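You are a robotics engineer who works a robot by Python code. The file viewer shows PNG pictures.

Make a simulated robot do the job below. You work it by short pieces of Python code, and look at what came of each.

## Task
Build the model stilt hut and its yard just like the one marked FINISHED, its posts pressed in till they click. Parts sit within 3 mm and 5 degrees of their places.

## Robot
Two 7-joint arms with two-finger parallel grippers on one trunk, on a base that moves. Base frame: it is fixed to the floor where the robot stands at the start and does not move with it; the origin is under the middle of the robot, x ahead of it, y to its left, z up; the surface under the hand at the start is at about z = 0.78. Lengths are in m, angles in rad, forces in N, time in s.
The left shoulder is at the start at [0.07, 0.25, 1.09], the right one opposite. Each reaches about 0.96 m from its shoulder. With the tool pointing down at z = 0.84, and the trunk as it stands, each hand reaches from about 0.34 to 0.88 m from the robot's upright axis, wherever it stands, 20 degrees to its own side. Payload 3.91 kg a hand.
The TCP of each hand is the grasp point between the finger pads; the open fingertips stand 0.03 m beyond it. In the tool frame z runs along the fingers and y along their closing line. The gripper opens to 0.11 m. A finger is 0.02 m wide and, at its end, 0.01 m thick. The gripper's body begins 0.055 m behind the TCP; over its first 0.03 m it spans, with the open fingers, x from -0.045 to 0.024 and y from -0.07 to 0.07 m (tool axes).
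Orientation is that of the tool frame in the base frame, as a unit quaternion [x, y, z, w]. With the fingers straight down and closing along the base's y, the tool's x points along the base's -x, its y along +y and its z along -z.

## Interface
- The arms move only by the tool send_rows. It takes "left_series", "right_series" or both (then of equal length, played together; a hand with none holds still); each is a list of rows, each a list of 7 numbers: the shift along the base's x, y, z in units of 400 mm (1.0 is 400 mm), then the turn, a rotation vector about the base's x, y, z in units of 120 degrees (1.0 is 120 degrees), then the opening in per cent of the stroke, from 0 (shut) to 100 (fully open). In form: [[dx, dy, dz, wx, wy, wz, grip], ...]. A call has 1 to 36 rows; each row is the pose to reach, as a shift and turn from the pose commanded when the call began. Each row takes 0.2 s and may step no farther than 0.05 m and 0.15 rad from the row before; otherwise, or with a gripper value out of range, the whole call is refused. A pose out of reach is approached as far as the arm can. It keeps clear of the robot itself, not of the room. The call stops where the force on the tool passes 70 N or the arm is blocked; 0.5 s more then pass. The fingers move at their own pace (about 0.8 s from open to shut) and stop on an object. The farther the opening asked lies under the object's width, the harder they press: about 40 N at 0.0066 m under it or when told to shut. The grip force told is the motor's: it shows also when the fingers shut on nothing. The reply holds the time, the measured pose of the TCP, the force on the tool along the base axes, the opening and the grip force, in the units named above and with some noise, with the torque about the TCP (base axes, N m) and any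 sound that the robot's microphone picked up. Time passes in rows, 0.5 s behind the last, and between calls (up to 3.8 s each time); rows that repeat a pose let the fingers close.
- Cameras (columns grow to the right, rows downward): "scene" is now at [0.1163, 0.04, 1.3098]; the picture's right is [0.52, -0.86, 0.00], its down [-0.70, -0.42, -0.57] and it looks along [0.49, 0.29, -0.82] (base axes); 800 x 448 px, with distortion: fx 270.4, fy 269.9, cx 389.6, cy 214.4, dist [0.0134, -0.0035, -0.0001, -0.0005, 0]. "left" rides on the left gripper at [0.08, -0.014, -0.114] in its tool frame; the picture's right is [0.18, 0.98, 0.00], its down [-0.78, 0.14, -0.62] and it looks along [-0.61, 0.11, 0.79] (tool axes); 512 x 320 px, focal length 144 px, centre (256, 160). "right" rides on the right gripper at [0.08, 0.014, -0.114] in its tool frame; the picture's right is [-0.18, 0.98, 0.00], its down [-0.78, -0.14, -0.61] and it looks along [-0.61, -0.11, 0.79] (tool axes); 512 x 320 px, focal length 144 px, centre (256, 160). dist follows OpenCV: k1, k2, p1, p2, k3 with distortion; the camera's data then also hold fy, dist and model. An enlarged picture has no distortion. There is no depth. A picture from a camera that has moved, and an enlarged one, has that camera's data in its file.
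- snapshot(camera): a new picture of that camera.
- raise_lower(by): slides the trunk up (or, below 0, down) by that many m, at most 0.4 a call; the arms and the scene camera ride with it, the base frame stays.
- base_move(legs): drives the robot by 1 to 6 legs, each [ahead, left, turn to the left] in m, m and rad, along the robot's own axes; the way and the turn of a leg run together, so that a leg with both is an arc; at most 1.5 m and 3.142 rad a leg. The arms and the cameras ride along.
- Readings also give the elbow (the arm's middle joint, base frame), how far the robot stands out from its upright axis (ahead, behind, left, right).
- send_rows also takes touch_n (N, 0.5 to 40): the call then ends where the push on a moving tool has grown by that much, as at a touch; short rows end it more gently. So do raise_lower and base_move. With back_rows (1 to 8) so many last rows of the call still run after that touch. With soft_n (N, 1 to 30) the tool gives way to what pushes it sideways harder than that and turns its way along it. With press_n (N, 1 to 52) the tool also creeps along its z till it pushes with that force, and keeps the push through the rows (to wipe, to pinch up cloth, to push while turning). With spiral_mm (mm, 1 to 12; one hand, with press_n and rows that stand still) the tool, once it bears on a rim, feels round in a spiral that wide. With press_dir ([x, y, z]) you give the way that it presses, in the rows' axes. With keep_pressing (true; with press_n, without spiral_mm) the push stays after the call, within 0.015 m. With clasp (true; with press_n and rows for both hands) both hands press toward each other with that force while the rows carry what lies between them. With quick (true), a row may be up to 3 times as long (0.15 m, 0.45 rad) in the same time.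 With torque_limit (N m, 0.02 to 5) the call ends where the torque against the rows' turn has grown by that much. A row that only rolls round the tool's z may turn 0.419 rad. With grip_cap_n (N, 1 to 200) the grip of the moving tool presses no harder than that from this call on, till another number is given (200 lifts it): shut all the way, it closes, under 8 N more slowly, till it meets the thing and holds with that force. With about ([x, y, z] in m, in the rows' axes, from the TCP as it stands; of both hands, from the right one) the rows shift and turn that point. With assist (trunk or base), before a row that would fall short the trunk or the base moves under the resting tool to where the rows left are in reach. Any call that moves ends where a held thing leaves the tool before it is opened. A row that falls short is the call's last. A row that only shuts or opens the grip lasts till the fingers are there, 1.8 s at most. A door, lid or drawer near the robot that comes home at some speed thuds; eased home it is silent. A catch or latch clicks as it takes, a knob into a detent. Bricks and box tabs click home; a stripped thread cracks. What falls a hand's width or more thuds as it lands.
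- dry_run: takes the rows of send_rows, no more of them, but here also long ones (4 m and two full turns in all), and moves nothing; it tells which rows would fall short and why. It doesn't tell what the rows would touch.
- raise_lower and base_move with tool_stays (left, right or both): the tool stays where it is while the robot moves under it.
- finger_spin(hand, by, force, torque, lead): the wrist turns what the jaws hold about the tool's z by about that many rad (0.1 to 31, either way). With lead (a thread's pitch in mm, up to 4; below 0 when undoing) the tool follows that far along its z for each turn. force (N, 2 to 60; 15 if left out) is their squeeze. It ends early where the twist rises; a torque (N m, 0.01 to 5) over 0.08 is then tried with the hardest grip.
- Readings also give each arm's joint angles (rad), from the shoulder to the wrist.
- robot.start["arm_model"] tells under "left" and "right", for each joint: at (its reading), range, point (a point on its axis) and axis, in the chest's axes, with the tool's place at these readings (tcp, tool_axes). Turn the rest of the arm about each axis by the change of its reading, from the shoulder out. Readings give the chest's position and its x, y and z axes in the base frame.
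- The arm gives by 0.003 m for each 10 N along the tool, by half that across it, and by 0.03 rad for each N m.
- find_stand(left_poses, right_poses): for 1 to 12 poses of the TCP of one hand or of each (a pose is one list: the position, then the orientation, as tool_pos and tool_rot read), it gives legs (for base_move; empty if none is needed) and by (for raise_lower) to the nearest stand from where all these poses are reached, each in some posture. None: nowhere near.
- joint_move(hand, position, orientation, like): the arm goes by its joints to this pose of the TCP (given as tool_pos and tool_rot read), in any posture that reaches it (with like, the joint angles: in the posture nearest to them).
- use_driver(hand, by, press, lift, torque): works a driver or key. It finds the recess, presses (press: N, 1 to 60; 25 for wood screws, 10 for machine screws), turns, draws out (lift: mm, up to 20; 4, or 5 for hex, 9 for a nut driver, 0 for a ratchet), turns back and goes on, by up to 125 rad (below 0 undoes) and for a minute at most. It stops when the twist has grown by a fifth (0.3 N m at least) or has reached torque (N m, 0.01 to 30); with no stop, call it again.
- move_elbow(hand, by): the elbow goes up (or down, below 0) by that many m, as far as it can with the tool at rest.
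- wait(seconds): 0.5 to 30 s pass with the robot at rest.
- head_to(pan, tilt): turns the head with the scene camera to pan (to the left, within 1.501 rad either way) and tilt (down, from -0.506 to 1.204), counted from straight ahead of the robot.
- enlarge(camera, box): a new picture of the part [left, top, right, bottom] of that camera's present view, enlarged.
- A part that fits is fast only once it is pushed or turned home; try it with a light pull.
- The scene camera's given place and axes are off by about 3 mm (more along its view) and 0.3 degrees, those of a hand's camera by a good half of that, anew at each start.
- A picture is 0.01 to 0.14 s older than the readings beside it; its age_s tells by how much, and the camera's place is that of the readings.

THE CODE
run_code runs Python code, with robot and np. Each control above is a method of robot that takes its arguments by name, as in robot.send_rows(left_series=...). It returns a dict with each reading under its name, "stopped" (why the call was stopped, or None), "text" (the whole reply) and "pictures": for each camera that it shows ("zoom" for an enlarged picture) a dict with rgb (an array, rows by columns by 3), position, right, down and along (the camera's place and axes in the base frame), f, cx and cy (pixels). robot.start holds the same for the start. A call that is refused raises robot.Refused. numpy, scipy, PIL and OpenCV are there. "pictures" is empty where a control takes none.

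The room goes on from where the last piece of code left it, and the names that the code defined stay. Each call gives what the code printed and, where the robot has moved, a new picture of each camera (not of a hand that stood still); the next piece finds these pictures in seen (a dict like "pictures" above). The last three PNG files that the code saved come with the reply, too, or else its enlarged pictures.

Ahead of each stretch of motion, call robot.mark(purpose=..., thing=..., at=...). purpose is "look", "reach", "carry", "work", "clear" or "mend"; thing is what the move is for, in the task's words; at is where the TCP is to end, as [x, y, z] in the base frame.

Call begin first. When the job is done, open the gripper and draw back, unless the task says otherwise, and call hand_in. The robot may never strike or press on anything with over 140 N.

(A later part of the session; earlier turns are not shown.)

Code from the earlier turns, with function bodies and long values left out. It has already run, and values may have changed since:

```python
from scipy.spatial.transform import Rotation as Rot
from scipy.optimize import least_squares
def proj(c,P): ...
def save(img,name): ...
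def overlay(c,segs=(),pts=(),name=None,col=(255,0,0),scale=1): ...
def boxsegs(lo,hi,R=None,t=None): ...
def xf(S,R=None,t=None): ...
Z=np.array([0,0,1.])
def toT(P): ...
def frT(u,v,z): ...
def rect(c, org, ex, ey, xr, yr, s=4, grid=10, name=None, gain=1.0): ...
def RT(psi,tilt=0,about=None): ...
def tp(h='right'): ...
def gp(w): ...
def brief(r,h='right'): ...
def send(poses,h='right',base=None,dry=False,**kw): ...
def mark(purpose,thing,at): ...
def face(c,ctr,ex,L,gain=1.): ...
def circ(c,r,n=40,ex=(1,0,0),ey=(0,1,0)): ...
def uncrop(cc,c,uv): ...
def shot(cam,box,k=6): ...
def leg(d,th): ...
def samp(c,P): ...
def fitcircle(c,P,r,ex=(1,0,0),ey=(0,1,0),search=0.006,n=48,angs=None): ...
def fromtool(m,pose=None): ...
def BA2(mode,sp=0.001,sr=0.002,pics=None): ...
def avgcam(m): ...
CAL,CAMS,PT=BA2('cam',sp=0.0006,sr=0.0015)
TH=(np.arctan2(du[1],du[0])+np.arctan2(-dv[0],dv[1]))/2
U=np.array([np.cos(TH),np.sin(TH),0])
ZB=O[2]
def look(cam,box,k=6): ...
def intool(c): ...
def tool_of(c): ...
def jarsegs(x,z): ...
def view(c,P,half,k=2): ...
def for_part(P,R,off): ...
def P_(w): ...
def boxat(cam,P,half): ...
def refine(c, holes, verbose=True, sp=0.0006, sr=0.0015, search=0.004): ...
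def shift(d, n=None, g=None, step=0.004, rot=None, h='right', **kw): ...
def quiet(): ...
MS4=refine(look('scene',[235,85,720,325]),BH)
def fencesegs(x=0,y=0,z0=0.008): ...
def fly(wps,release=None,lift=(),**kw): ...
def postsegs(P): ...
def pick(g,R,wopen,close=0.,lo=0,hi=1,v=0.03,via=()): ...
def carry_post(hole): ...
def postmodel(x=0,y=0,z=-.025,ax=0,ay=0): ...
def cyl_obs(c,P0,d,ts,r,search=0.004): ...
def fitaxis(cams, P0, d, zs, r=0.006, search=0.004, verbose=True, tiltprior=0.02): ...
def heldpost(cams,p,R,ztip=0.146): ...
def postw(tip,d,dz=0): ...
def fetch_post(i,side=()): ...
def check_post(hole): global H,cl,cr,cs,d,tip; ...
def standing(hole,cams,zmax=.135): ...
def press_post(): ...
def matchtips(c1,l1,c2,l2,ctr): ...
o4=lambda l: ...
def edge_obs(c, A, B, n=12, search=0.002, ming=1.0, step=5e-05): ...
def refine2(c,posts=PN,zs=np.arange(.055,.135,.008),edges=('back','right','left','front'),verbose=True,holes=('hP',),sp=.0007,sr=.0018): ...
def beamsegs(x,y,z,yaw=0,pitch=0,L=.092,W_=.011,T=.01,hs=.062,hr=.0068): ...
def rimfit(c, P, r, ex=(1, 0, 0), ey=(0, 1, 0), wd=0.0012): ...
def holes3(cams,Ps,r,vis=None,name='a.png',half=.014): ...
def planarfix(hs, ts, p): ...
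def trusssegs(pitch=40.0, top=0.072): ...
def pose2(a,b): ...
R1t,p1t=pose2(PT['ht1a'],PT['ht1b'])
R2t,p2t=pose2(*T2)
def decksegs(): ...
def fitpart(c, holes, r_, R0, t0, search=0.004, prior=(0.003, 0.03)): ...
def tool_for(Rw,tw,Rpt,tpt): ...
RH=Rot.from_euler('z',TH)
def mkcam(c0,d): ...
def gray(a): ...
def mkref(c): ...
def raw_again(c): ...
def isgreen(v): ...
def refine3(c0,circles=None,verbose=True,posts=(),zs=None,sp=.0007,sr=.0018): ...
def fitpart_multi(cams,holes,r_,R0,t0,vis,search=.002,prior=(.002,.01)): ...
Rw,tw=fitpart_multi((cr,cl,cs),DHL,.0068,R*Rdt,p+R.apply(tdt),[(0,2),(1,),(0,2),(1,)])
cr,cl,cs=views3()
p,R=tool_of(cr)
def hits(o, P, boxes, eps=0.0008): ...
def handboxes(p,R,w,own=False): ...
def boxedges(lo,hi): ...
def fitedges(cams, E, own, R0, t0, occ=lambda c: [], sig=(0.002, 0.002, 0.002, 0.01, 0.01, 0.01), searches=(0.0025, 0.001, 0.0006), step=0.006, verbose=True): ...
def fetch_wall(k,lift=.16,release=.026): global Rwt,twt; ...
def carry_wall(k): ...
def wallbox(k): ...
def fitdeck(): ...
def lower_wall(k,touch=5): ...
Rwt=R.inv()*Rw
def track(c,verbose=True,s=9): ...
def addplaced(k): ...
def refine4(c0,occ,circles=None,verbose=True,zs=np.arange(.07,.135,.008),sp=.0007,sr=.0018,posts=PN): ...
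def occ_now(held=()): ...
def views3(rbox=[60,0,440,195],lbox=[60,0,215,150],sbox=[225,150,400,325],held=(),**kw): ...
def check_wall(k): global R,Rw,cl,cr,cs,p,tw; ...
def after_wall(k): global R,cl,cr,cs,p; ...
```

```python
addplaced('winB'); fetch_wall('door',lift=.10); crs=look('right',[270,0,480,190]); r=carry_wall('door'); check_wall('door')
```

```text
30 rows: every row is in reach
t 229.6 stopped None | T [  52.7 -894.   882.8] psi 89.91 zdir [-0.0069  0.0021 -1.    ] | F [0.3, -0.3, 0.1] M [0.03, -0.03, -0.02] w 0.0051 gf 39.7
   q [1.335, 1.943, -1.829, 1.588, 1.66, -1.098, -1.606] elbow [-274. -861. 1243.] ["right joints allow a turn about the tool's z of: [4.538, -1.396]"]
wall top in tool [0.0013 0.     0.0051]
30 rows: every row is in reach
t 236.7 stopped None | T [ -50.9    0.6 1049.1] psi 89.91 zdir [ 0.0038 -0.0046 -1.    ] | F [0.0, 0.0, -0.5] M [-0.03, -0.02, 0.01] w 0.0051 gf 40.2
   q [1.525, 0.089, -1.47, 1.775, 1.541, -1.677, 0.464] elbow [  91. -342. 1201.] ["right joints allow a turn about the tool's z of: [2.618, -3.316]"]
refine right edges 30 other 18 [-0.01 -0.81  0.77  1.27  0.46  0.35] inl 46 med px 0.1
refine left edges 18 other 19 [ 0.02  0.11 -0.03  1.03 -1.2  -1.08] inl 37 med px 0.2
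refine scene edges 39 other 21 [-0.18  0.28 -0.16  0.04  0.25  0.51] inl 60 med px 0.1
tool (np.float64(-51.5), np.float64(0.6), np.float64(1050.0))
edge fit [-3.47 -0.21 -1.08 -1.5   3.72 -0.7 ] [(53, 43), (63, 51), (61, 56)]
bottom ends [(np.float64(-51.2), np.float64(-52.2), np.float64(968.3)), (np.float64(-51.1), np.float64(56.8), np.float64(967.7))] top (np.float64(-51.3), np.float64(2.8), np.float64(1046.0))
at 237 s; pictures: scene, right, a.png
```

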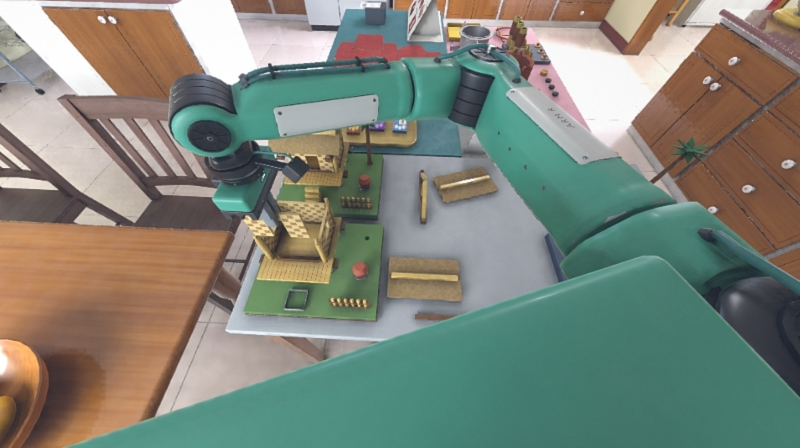

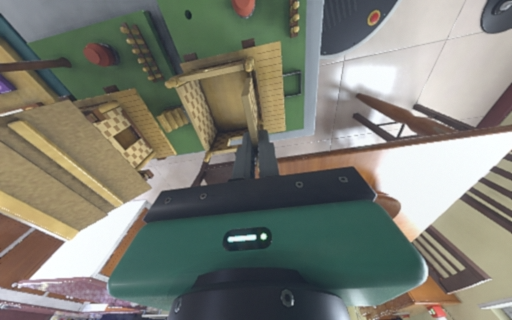

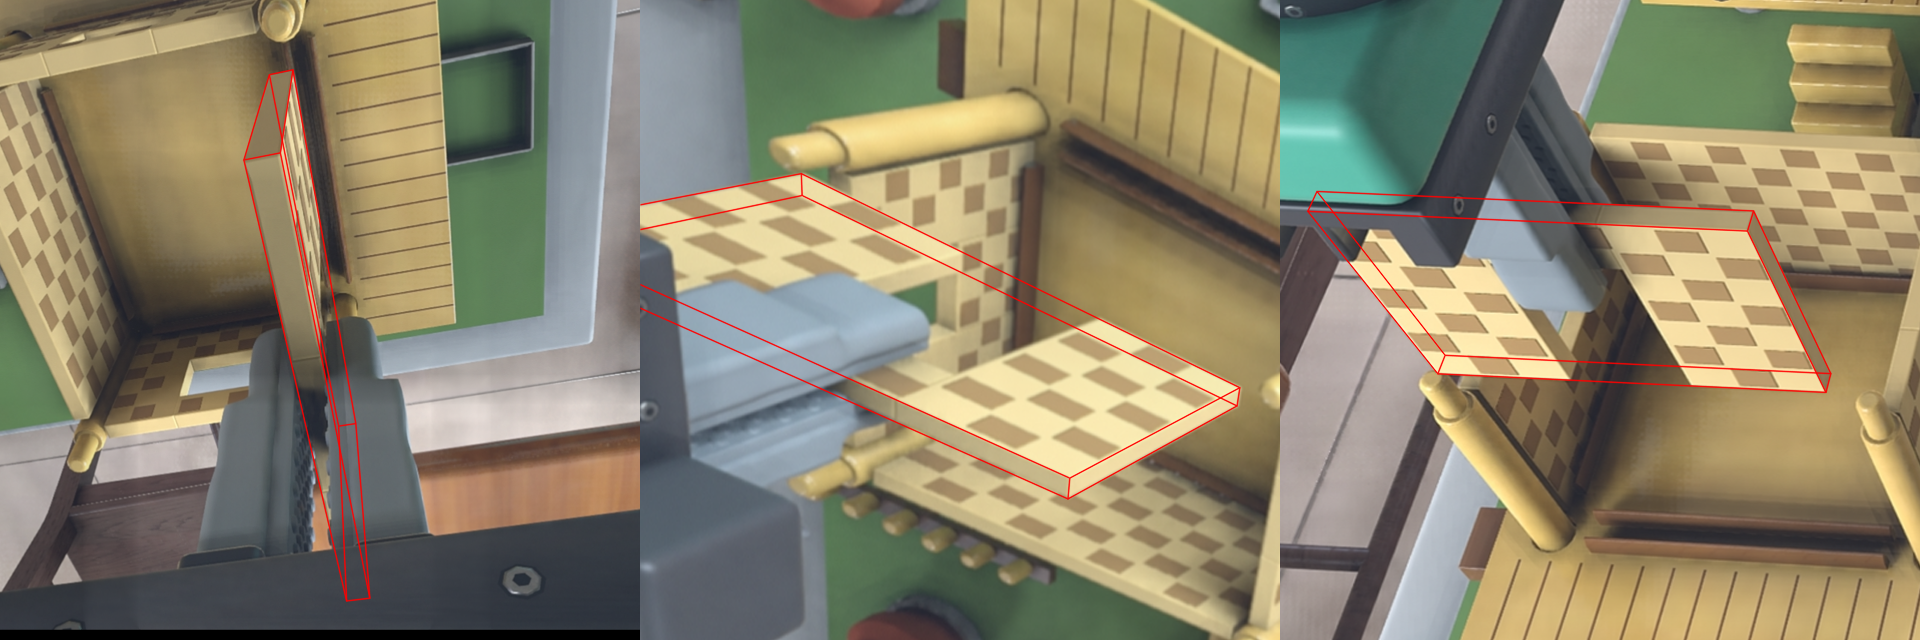

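```python
r=lower_wall('door'); after_wall('door')
def stairsegs():
    # origin: middle of the foot, x toward the high side
    S=[]
    for i in range(4): S+=boxsegs((-.02+.01*i,-.02,.012*i),(.02,.02,.012*(i+1)))
    return S
STB=[((-.02+.01*i,-.02,.012*i),(.02,.02,.012*(i+1))) for i in range(4)]
STE=[]
for i in range(4):
    x0,x1,z0,z1=-.02+.01*i,-.01+.01*i,.012*i,.012*(i+1)
    for y in(-.02,.02): STE+=[(np.array([x0,y,z1]),np.array([x1,y,z1])),(np.array([x0,y,z0]),np.array([x0,y,z1]))]
    STE.append((np.array([x0,-.02,z1]),np.array([x0,.02,z1])))
STE+=[(np.array([.02,-.02,z]),np.array([.02,.02,z])) for z in(0,.048)]+[(np.array([.02,y,0]),np.array([.02,y,.048])) for y in(-.02,.02)]+[(np.array([-.02,y,0]),np.array([.02,y,0])) for y in(-.02,.02)]
cams=(CAMS['S0'],CAMS['R0'],CAMS['R1'],CAMS['R2'],CAMS['L0'])
Rs,ts=fitedges(cams,STE,STB,Rot.from_euler('z',TH+np.radians(86.5)),frT(-.002,-.878,.80),sig=(.002,.002,.002,.002,.002,.03),step=.004)
print(P_(ts),np.degrees(Rs.as_euler('zyx')[0]-TH))
save(np.hstack([overlay(view(c,ts+[0,0,.025],.045,380),xf(stairsegs(),Rs,ts)) for c in cams]),'b.png')
```

```text
fix mm [-1.25 -2.33] yaw mrad -1.6
t 241.7 stopped stopped in row 22 (right hand): the force on the tool changed by as much as was asked; the commanded pose now lies on the row's line, as far along as the tool got | T [-54.   -2.4 952.3] psi 89.75 zdir [ 0.0003  0.0028 -1.    ] | F [-0.6, 0.1, -0.8] M [0.0, 0.02, -0.02] w 0.0051 gf 39.9
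   q [1.412, 0.103, -1.595, 1.777, 1.401, -1.559, 0.457] elbow [  89. -346. 1152.] ["right joints allow a turn about the tool's z of: [2.618, -3.316]", "stopped in row 22 (right hand): the force on the tool changed by as much as was asked; the commanded pose now lies on the row's line, as far along as the tool got"]
refine right edges 27 other 12 [-0.01 -0.19  0.8   0.93  0.46  1.31] inl 39 med px 0.04
refine left edges 12 other 10 [ 0.15 -0.11  0.05  0.64 -0.73  0.2 ] inl 22 med px 0.09
refine scene edges 39 other 11 [-0.16  0.33 -0.18  0.06  0.25  0.42] inl 50 med px 0.12
tool (np.float64(-54.0), np.float64(-2.3), np.float64(953.2)) bottom ends [(np.float64(-53.9), np.float64(-54.6), np.float64(871.2)), (np.float64(-53.7), np.float64(54.4), np.float64(871.2))]
edge fit [  1.35  -2.33   0.48  -0.64  -9.8  145.97] [(106, 83), (115, 85), (115, 93), (118, 96), (57, 46)]
(np.float64(0.4), np.float64(-876.8), np.float64(800.5)) 94.86344504012501
at 242 s; pictures: scene, right, a.png, b.png
```

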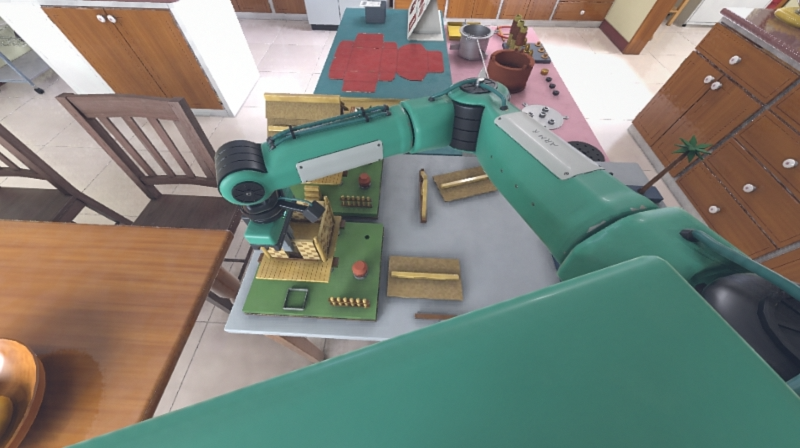

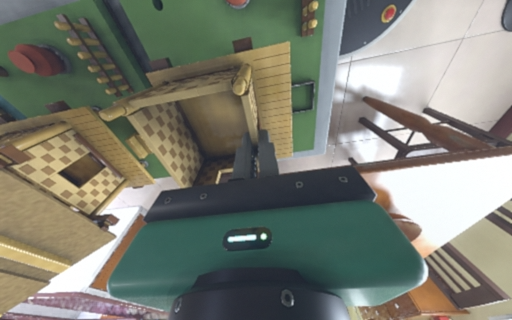

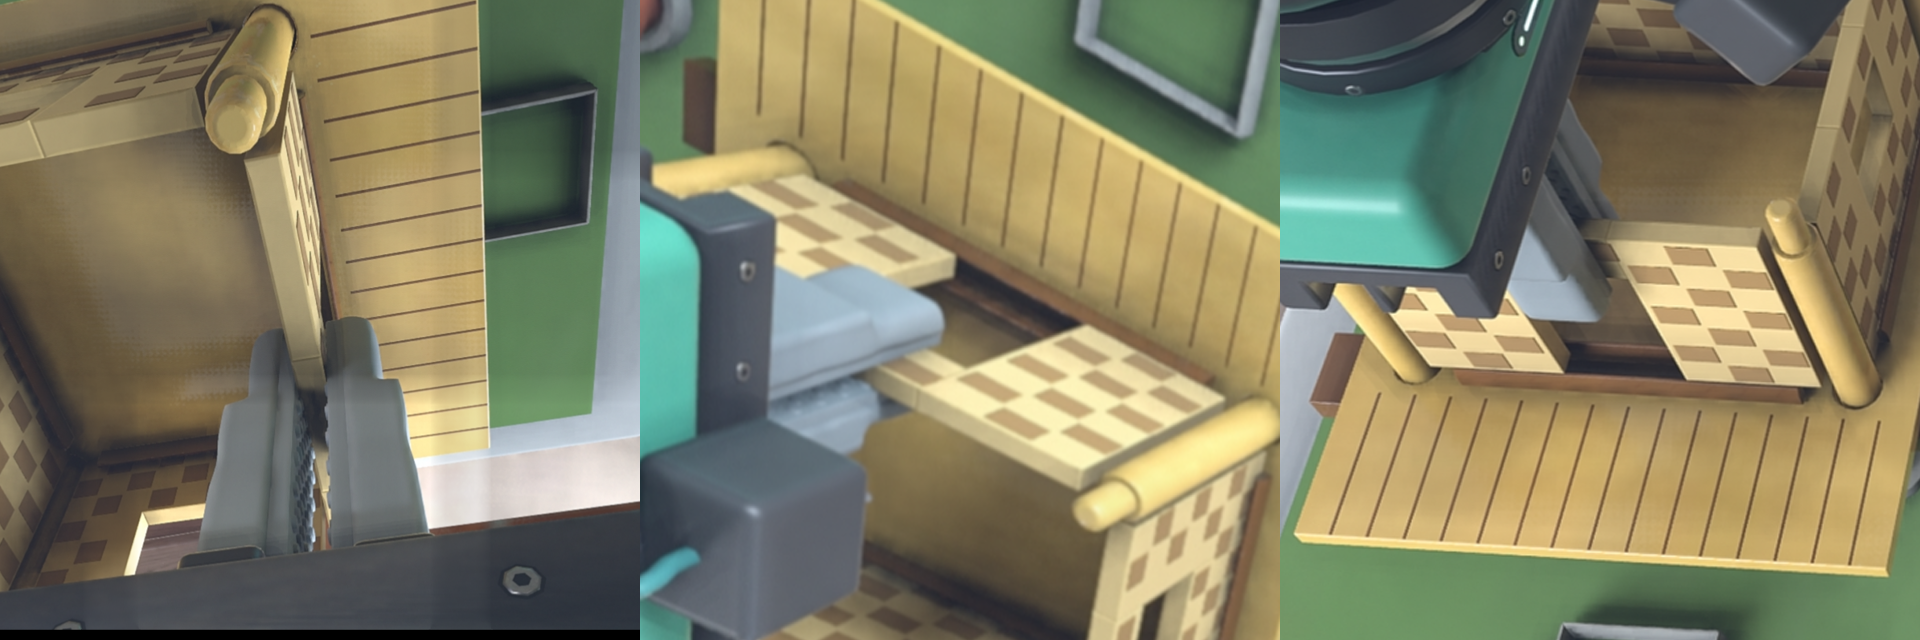

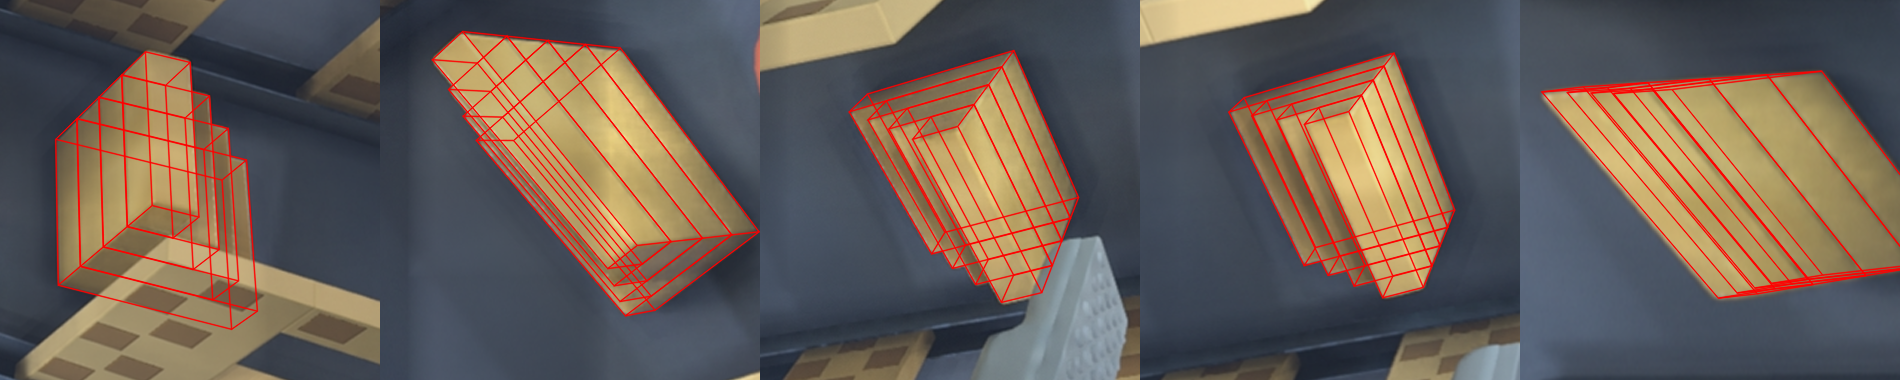

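```python
Rp,tq=Rwt,None
mark('mend','wall',tp()[0]-[0,0,.008]+U*.0014)
Rw,tw=R*Rot.identity(),p+R.apply([-.0022,-.0002,.0040])
r=shift([[.0014,0,.0004],[.0014,0,-.011]],step=0.003,touch_n=5); after_wall('door')
```

```text
t 243.3 stopped stopped in row 5 (right hand): the force on the tool changed by as much as was asked; the commanded pose now lies on the row's line, as far along as the tool got | T [-51.5  -0.2 945.8] psi 89.75 zdir [ 0.0015  0.0013 -1.    ] | F [-0.3, -0.4, -0.5] M [-0.06, -0.02, -0.02] w 0.0051 gf 39.3
   q [1.401, 0.103, -1.604, 1.768, 1.389, -1.552, 0.452] elbow [  87. -346. 1144.] ["right joints allow a turn about the tool's z of: [2.618, -3.316]", "stopped in row 5 (right hand): the force on the tool changed by as much as was asked; the commanded pose now lies on the row's line, as far along as the tool got"]
refine right edges 27 other 12 [ 0.26 -1.6  -1.    1.33  0.46  0.91] inl 39 med px 0.16
refine left edges 13 other 10 [ 0.12 -0.15 -0.    0.59 -0.81  0.1 ] inl 23 med px 0.12
refine scene edges 39 other 11 [-0.13  0.27 -0.18  0.12  0.27  0.22] inl 50 med px 0.11
tool (np.float64(-52.4), np.float64(-2.4), np.float64(944.9)) bottom ends [(np.float64(-52.3), np.float64(-54.4), np.float64(862.7)), (np.float64(-52.0), np.float64(54.6), np.float64(863.1))]
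at 243 s; pictures: scene, right, a.png
```

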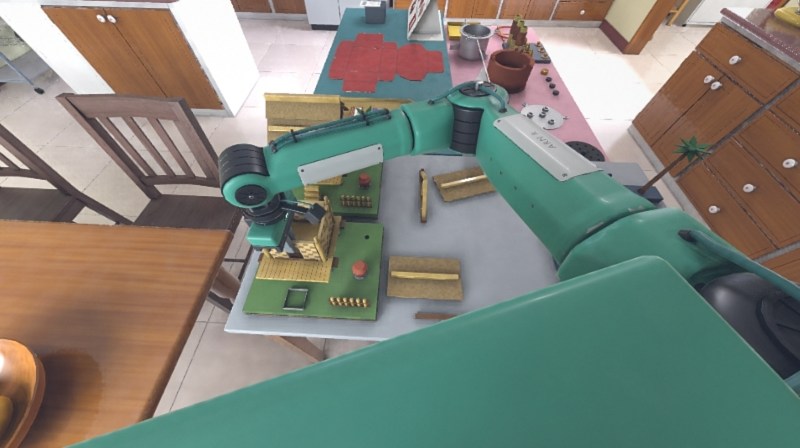

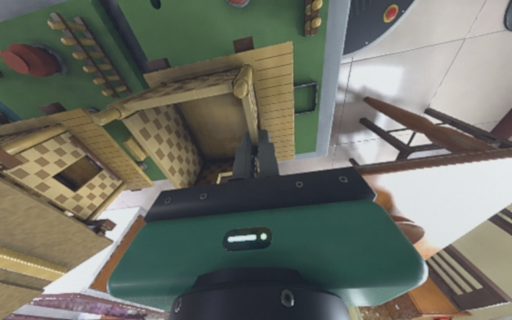

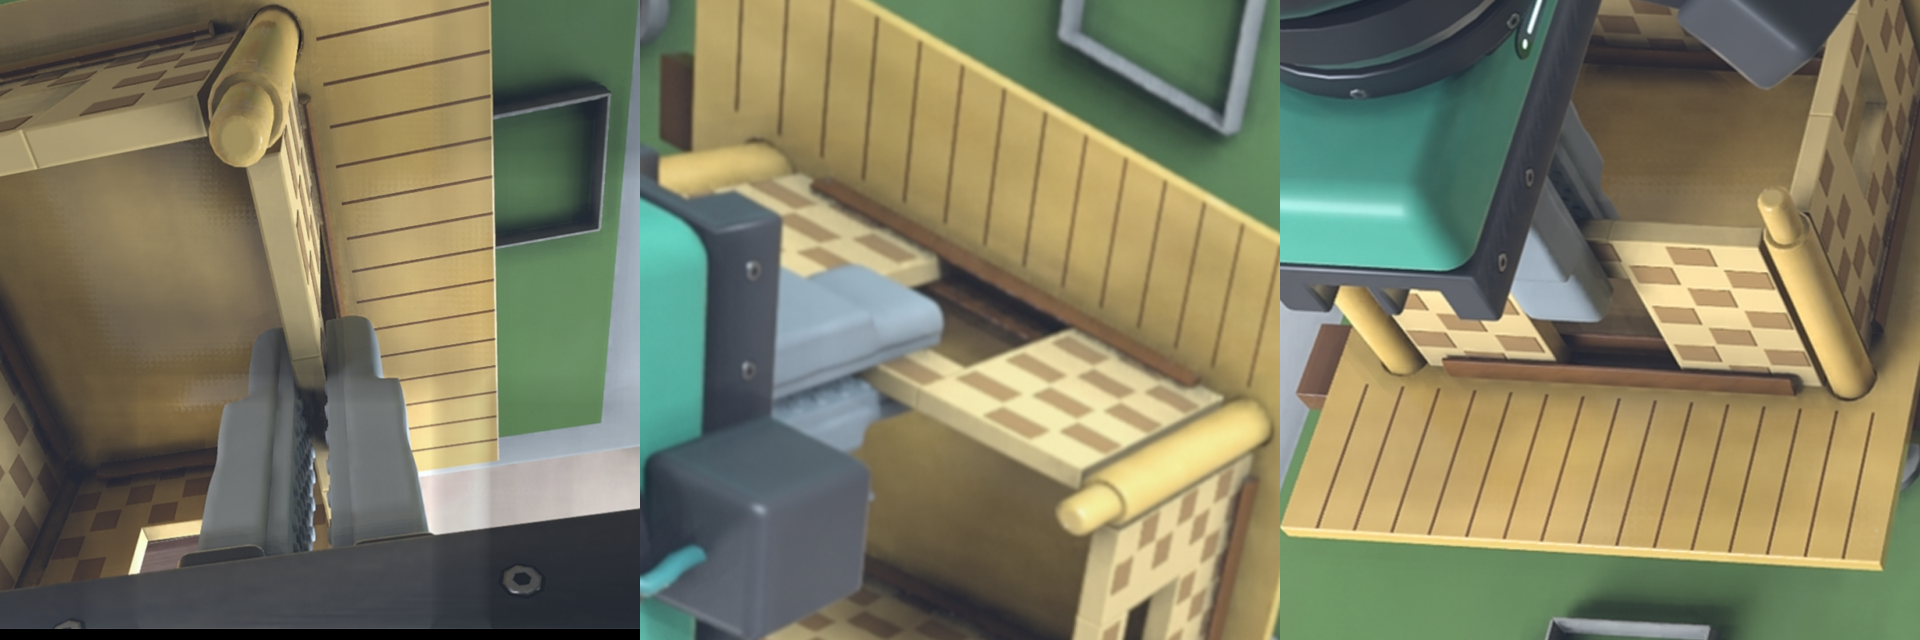

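```python
addplaced('door'); p0,R0=tp(); gO=gp(.056); g=ts+Rs.apply([.005,0,.044]); Rg=RT(94.86)
mark('reach','stairs',g)
r=fly([(p0+[0,0,.10],R0,gp(.026),.04),(frT(.07,-.42,1.02),RT(92),gO,.2),(g+[0,0,.10],Rg,gO,.06),(g,Rg,gO)],release=.026,post=[(g,Rg,0)],endslow=5)
assert r['stopped'] is None and .036<r['right_width']<.042
p,R=tp(); Rst=RT(0).inv()*RH; q=R.inv().apply(ts-p); tst=np.array([q[0],0,q[2]])
ct=intool(look('right',[190,70,330,180])); Rst,tst=fitedges([ct],STE,STB,Rst,tst,lambda c:handboxes(np.zeros(3),Rot.identity(),.04,True),sig=(.002,.0005,.001,.003,.01,.003),step=.003); print(tst)
hov,Rh=tool_for(RH,frT(-.133,0,ZB+.014),Rst,tst); p0,R0=tp()
mark('carry','stairs',tool_for(RH,frT(-.129,0,ZB),Rst,tst)[0])
r=fly([(p0+[0,0,.14],R0,0,.08),(frT(.06,-.45,1.04),RT(55),0,.2),(hov+[0,0,.19]-U*.006,Rh,0,.06),(hov,Rh,0)],lift=(.005,),endslow=6)
cr,cl,cs=views3(held=[(*b,Rst,tst) for b in STB]); p,R=tool_of(cr); print(P_(p))
Rw,tw=fitedges((cr,cl,cs),STE,STB,R*Rst,p+R.apply(tst),occ_now(),sig=(.001,.0005,.001,.003,.01,.003),step=.003); print('stairs',P_(tw),(Rw*RH.inv()).as_rotvec()*1e3)
FR=[np.array([frT(-.129+a*.0228,b*.0228,ZB+.006) for a,b in[(-1,-1),(-1,1),(1,1),(1,-1),(-1,-1)]])]
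save(np.hstack([overlay(view(c,tw+[0,0,.015],0.05,640),xf(stairsegs()[:2],Rw,tw)+FR) for c in(cr,cl,cs)]),'a.png')
```

```text
30 rows: every row is in reach
t 251.4 stopped None | T [  -0.1 -873.9  843. ] psi 95.14 zdir [-0.0057  0.0003 -1.    ] | F [0.0, -0.6, 0.4] M [0.0, -0.01, -0.01] w 0.0392 gf 40.2
   q [1.349, 2.021, -1.951, 1.721, 1.588, -0.988, -1.637] elbow [-309. -863. 1241.] ["right joints allow a turn about the tool's z of: [4.538, -1.222]"]
edge fit [ 1.37 -0.28  1.03  0.9   7.22 -1.96] [(63, 44)]
[ 0.0016 -0.0003  0.0415]
33 rows: every row is in reach
t 259.1 stopped None | T [-131.9   -0.   861.1] psi 0.15 zdir [ 0.0094 -0.0069 -0.9999] | F [-0.9, 0.5, -0.5] M [0.01, 0.02, -0.01] w 0.0392 gf 39.8
   q [1.26, 0.002, -1.731, 1.796, 1.225, -1.499, 2.182] elbow [  60. -314. 1089.] ["right joints allow a turn about the tool's z of: [1.047, -5.236]"]
refine right edges 39 other 0 [-0.66 -0.13  0.62 -0.57 -0.13  0.96] inl 39 med px 0.07
refine left edges 4 other 11 [ 0.07 -0.03 -0.01  0.65 -0.66 -0.08] inl 15 med px 0.04
refine scene edges 30 other 13 [-0.16  0.17 -0.02  0.49  0.51  0.13] inl 42 med px 0.13
(np.float64(-132.5), np.float64(-0.3), np.float64(861.2))
edge fit [ 1.49  0.13 -1.29 -0.47 16.27 -0.57] [(63, 49), (36, 33), (37, 33)]
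stairs (np.float64(-132.2), np.float64(-0.8), np.float64(818.4)) [-10.1581  12.342    0.8139]
at 259 s; pictures: scene, right, a.png
```

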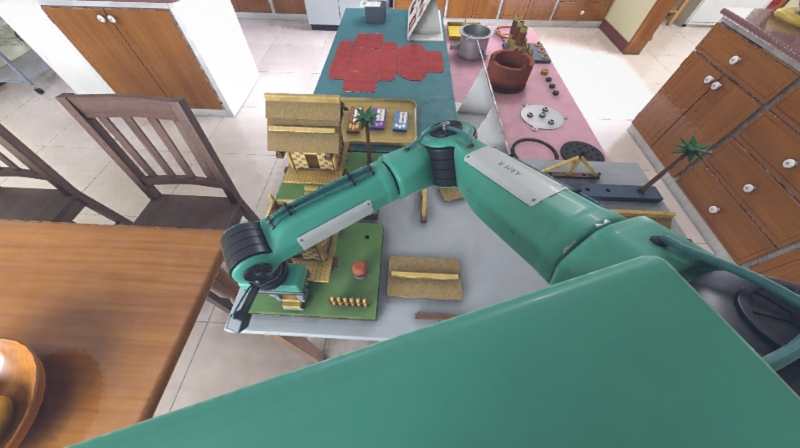

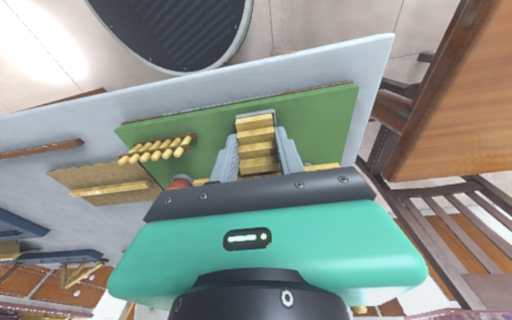

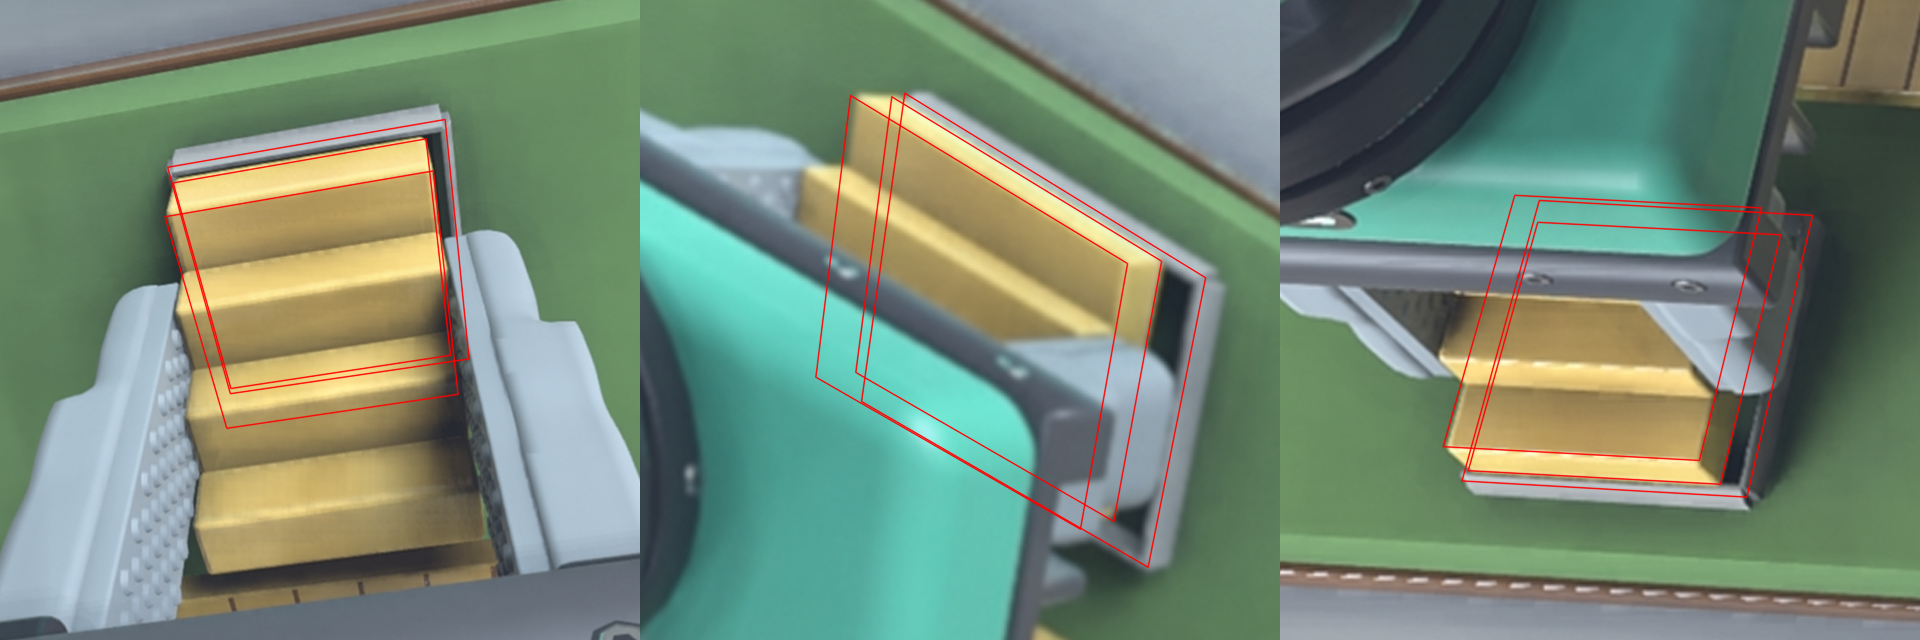

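```python
zt=R.as_matrix()[:,2]; rv=np.cross(zt,-Z); e=toT(frT(-.1289,0,0))-toT(tw+np.cross(rv,tw-p)); print(e[:2]*1e3,rv)
r=shift([[e[0],e[1],-.004],[e[0],e[1],-.018]],step=0.004,rot=rv,touch_n=4)
Rp,tq=R.inv()*Rw,R.inv().apply(tw-p)
cr,cl,cs=views3(held=[(*b,Rst,tst) for b in STB]); p,R=tool_of(cr); print('stairs foot',P_(p+R.apply(tq)))
save(np.hstack([view(c,frT(-.129,0,ZB+.015),0.05,640)['rgb'] for c in(cr,cl,cs)]),'a.png')
```

```text
[3.7273 0.4516] [ 0.0062  0.0108 -0.    ]
t 260.8 stopped stopped in row 6 (right hand): the force on the tool changed by as much as was asked; the commanded pose now lies on the row's line, as far along as the tool got | T [-129.7   -0.2  849.1] psi 0.27 zdir [-0.0002 -0.002  -1.    ] | F [0.1, 0.7, 1.0] M [-0.03, -0.01, 0.04] w 0.0392 gf 39.6
   q [1.241, 0.009, -1.74, 1.777, 1.21, -1.478, 2.161] elbow [  60. -317. 1081.] ["right joints allow a turn about the tool's z of: [1.222, -5.236]", "stopped in row 6 (right hand): the force on the tool changed by as much as was asked; the commanded pose now lies on the row's line, as far along as the tool got"]
refine right edges 38 other 0 [ 0.25  0.06  0.76  0.02 -0.1  -0.35] inl 38 med px 0.08
refine left edges 4 other 11 [ 0.07 -0.    0.04  0.43 -0.63 -0.04] inl 15 med px 0.06
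refine scene edges 29 other 14 [-0.07  0.11 -0.06  0.64  0.48  0.01] inl 40 med px 0.15
stairs foot (np.float64(-129.0), np.float64(0.5), np.float64(806.1))
at 261 s; pictures: scene, right, a.png
```

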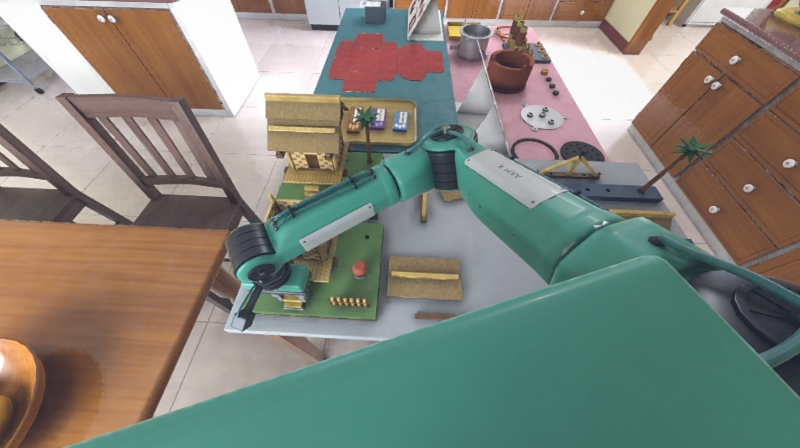

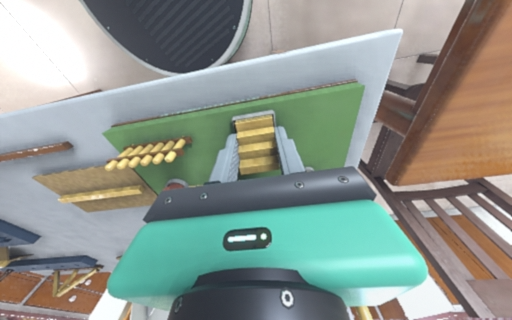

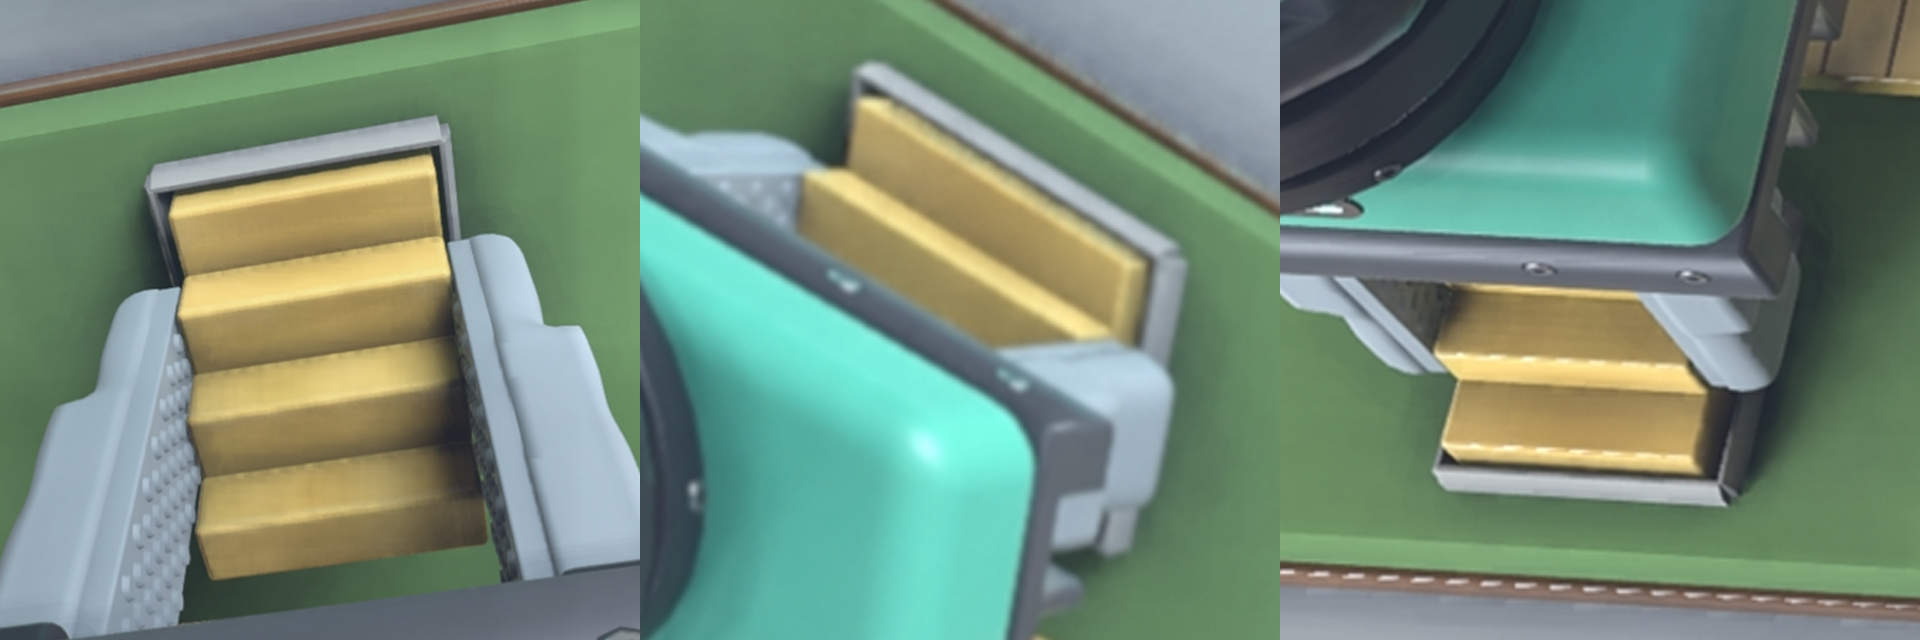

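```python
def trussE(q):
    L,Wd,T,kx,kh,ry,ax,az,sl=q[:9]
    E=boxedges((-L,-Wd,-T),(L,Wd,0))+[e_ for e_ in boxedges((-kx,-ry,0),(kx,ry,kh)) if e_[1][2]>0]
    for s in(-1,1):
        for y in(-ry,ry): E.append((np.array([s*(ax+.003),y,az-.003*sl]),np.array([s*(ax+.075),y,az-.075*sl])))
        E.append((np.array([s*ax,-ry,az]),np.array([s*ax,ry,az])))
    return E
def trussB(q):
    L,Wd,T,kx,kh,ry,ax,az,sl=q[:9]; a=np.arctan(sl)
    B=[((-L,-Wd,-T),(L,Wd,0),Rot.identity(),np.zeros(3)),((-kx,-ry,0),(kx,ry,kh),Rot.identity(),np.zeros(3))]
    for s in(1,-1): B.append(((0,-ry,-.008),(.11,ry,0),Rot.from_euler('z',0 if s>0 else np.pi)*Rot.from_euler('y',a),np.array([s*ax,0,az])))
    return B
def fitdims(cams,fE,fB,q0,sq,R0,t0,sig=(.0005,.0005,.0005,.002,.002,.004),searches=(.002,.001,.0006),step=.005,occ=lambda c:[]):
    nq=len(q0); x=np.zeros(6+nq); pose=lambda x:(R0*Rot.from_rotvec(x[3:6]),t0+R0.apply(x[:3]))
    for sr_ in searches:
        R,t=pose(x); q=np.array(q0)+x[6:]; E=fE(q); L=[]
        for j,c in enumerate(cams):
            bx=[(lo,hi,R*Rb,t+R.apply(tb)) for lo,hi,Rb,tb in fB(q)]+occ(c)
            for i,(A,B) in enumerate(E):
                ln=np.linalg.norm(B-A)
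                if ln<.004: continue
                for P,nn,s,px in edge_obs(c,t+R.apply(A),t+R.apply(B),max(1,int(ln/step)),sr_,ming=.8):
                    if hits(c['position'],P,bx): continue
                    a=proj(c,P+nn*s); n2=proj(c,P+nn*(s+1e-4))-a; L.append((j,i,np.linalg.norm(R.inv().apply(P-t)-A)/ln,a,n2/np.linalg.norm(n2)))
        J,I,F,As,Ns=[np.array(a) for a in zip(*L)]
        def res(x):
            R,t=pose(x); E=np.array(fE(np.array(q0)+x[6:])); W_=t+R.apply(E[I,0]+(E[I,1]-E[I,0])*F[:,None]); r=np.zeros(len(J))
            for j,c in enumerate(cams):
                m=J==j
                if m.any(): r[m]=((np.atleast_2d(proj(c,W_[m]))-As[m])*Ns[m]).sum(1)
            return np.r_[r,x/np.r_[sig,sq]]
        so=least_squares(res,x,x_scale=.001,loss='cauchy',f_scale=1.0); x=so.x
    f=np.abs(so.fun[:len(J)]); print('fit',(x[:6]*1e3).round(2),'dims',((np.array(q0)+x[6:])*1e3).round(2),[(int((J==j).sum()),int((f[J==j]<1.2).sum())) for j in range(len(cams))])
    return (*pose(x),np.array(q0)+x[6:])
cams=(CAMS['S0'],CAMS['R0'],CAMS['R3'],MS4,CAMS['S2'],CAMS['R2'])
R1t,p1t,QT=fitdims(cams,trussE,trussB,[.099,.009,.0095,.0055,.060,.005,.0065,.073,.84],[.002]*8+[.03],R1t,p1t)
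print(P_(p1t),np.degrees(np.arctan(QT[8])))
def segsE(E,R,t): return xf([np.array(e_) for e_ in E],R,t)
save(np.hstack([overlay(view(c,p1t+[0,0,.04],.11,640),segsE(trussE(QT),R1t,p1t)) for c in(CAMS['S0'],CAMS['R0'],CAMS['R3'])]),'a.png')
e1=R1t.apply([1,0,0]); e2=R1t.apply([0,1,0])
save(np.vstack([np.hstack([rect(c,p1t-e2*.005,e1,Z,(x0,x0+50),(z0,z0+40),s=11,grid=5,gain=1.3) for x0,z0 in[(-110,-12),(-25,45),(60,-12)]]) for c in(CAMS['R0'],CAMS['R2'],CAMS['S0'])]),'b.png')
```

```text
fit [-0.03 -0.01 -0.02 -1.66  0.86  0.02] dims [ 99.64   8.94   9.77   5.47  60.23   4.93   7.42  74.32 839.34] [(207, 204), (187, 181), (194, 185), (205, 150), (221, 215), (167, 167)]
(np.float64(215.1), np.float64(-297.5), np.float64(789.5)) 40.0081065586834
at 261 s; pictures: a.png, b.png
```

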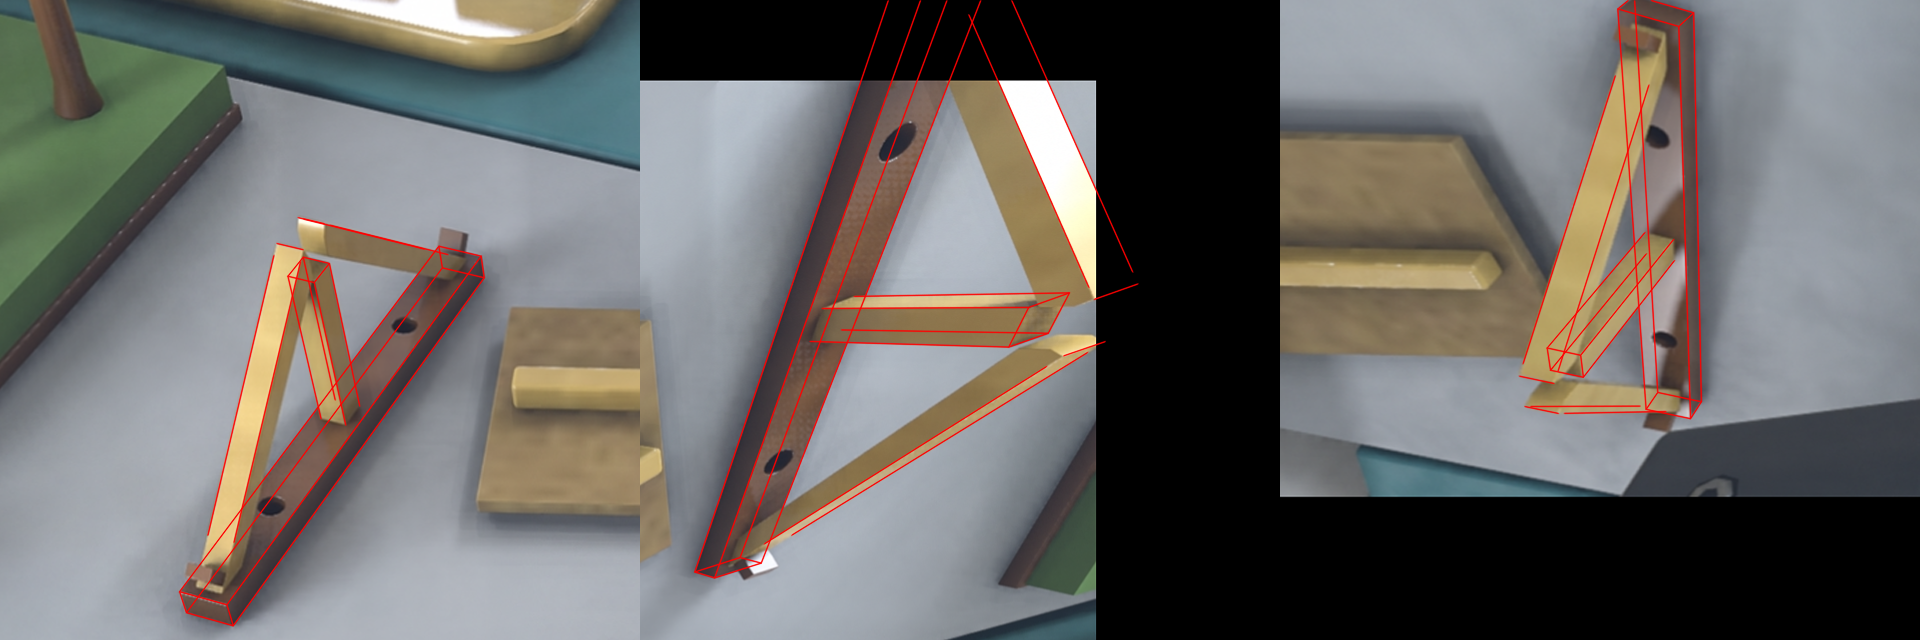

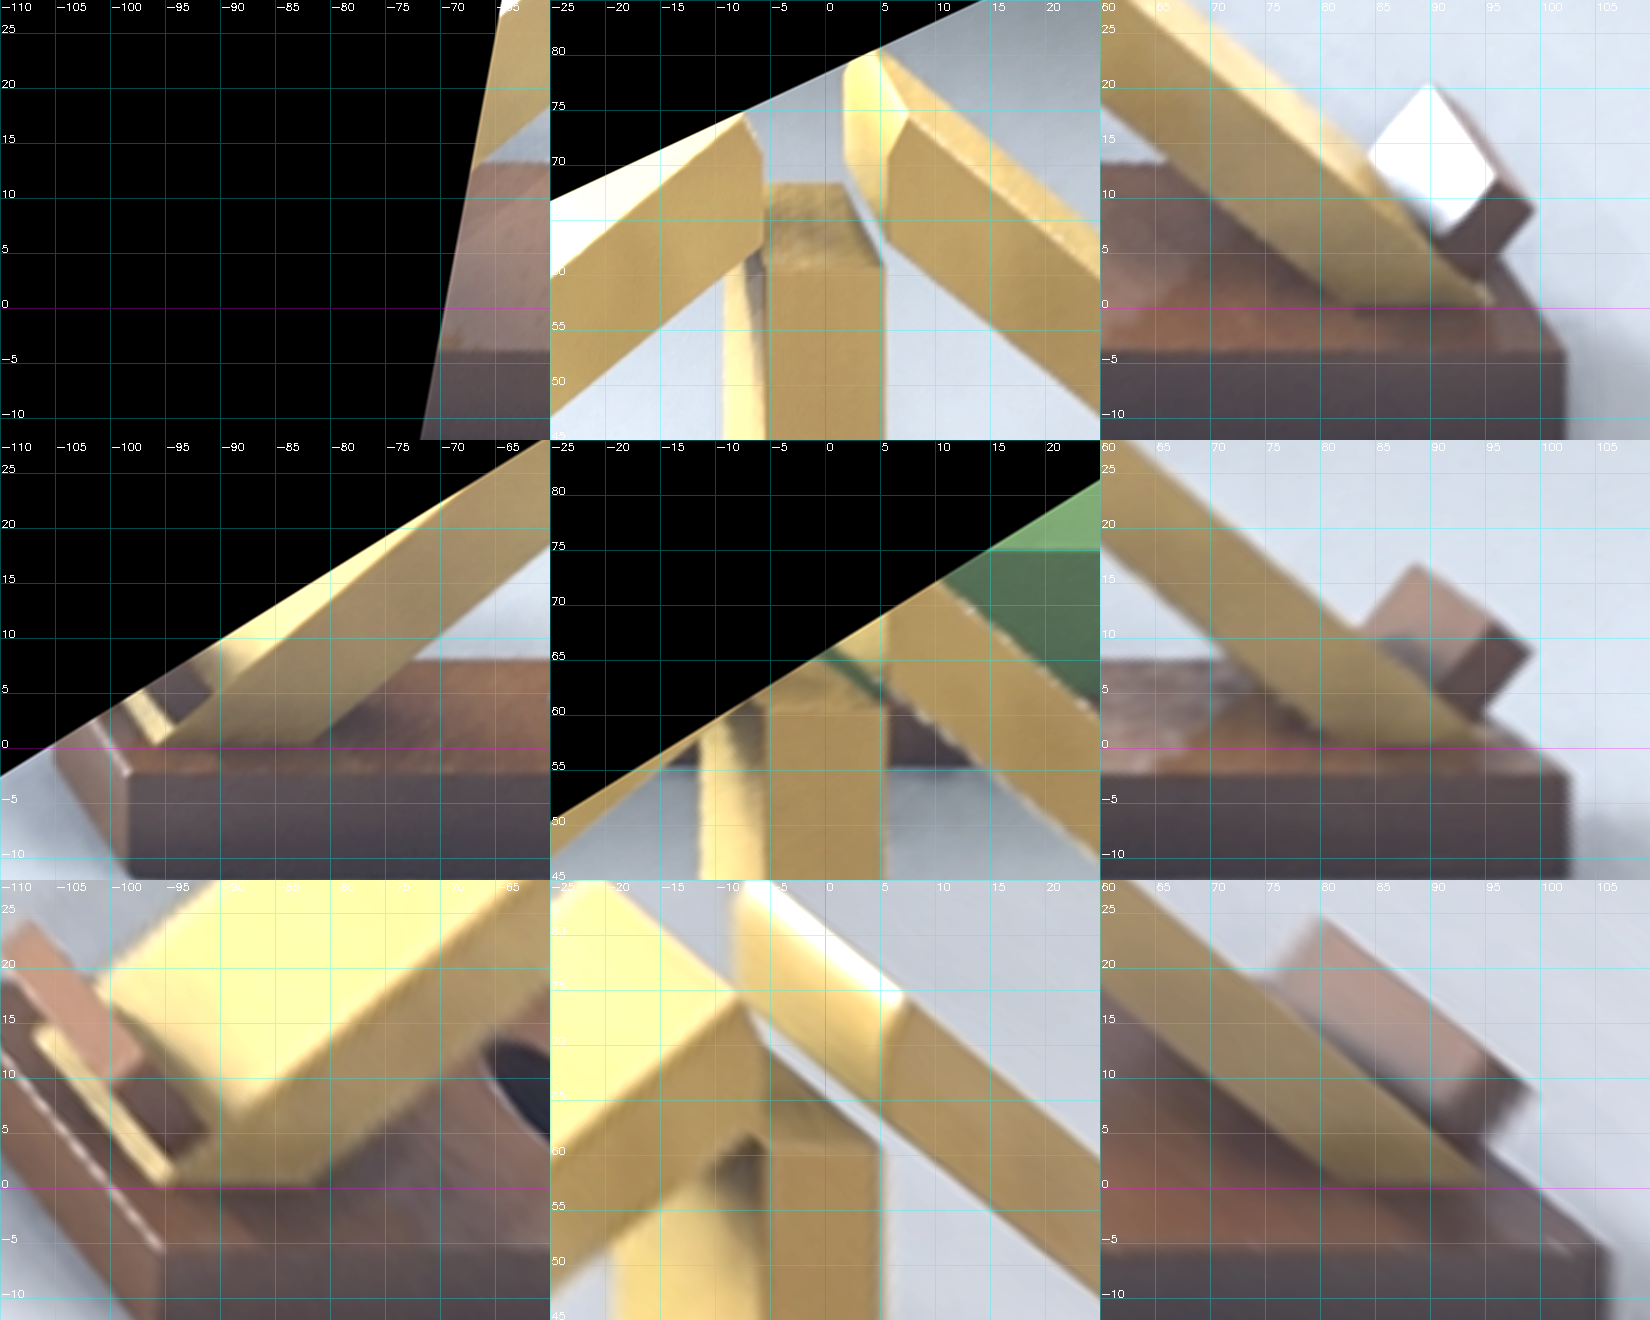

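```python
import inspect
print(QT, P_(p1t), P_(p2t))
```

```text
[0.0996 0.0089 0.0098 0.0055 0.0602 0.0049 0.0074 0.0743 0.8393] (np.float64(215.1), np.float64(-297.5), np.float64(789.5)) (np.float64(323.0), np.float64(-763.1), np.float64(789.9))
at 261 s; pictures: none, as the robot has not moved
```

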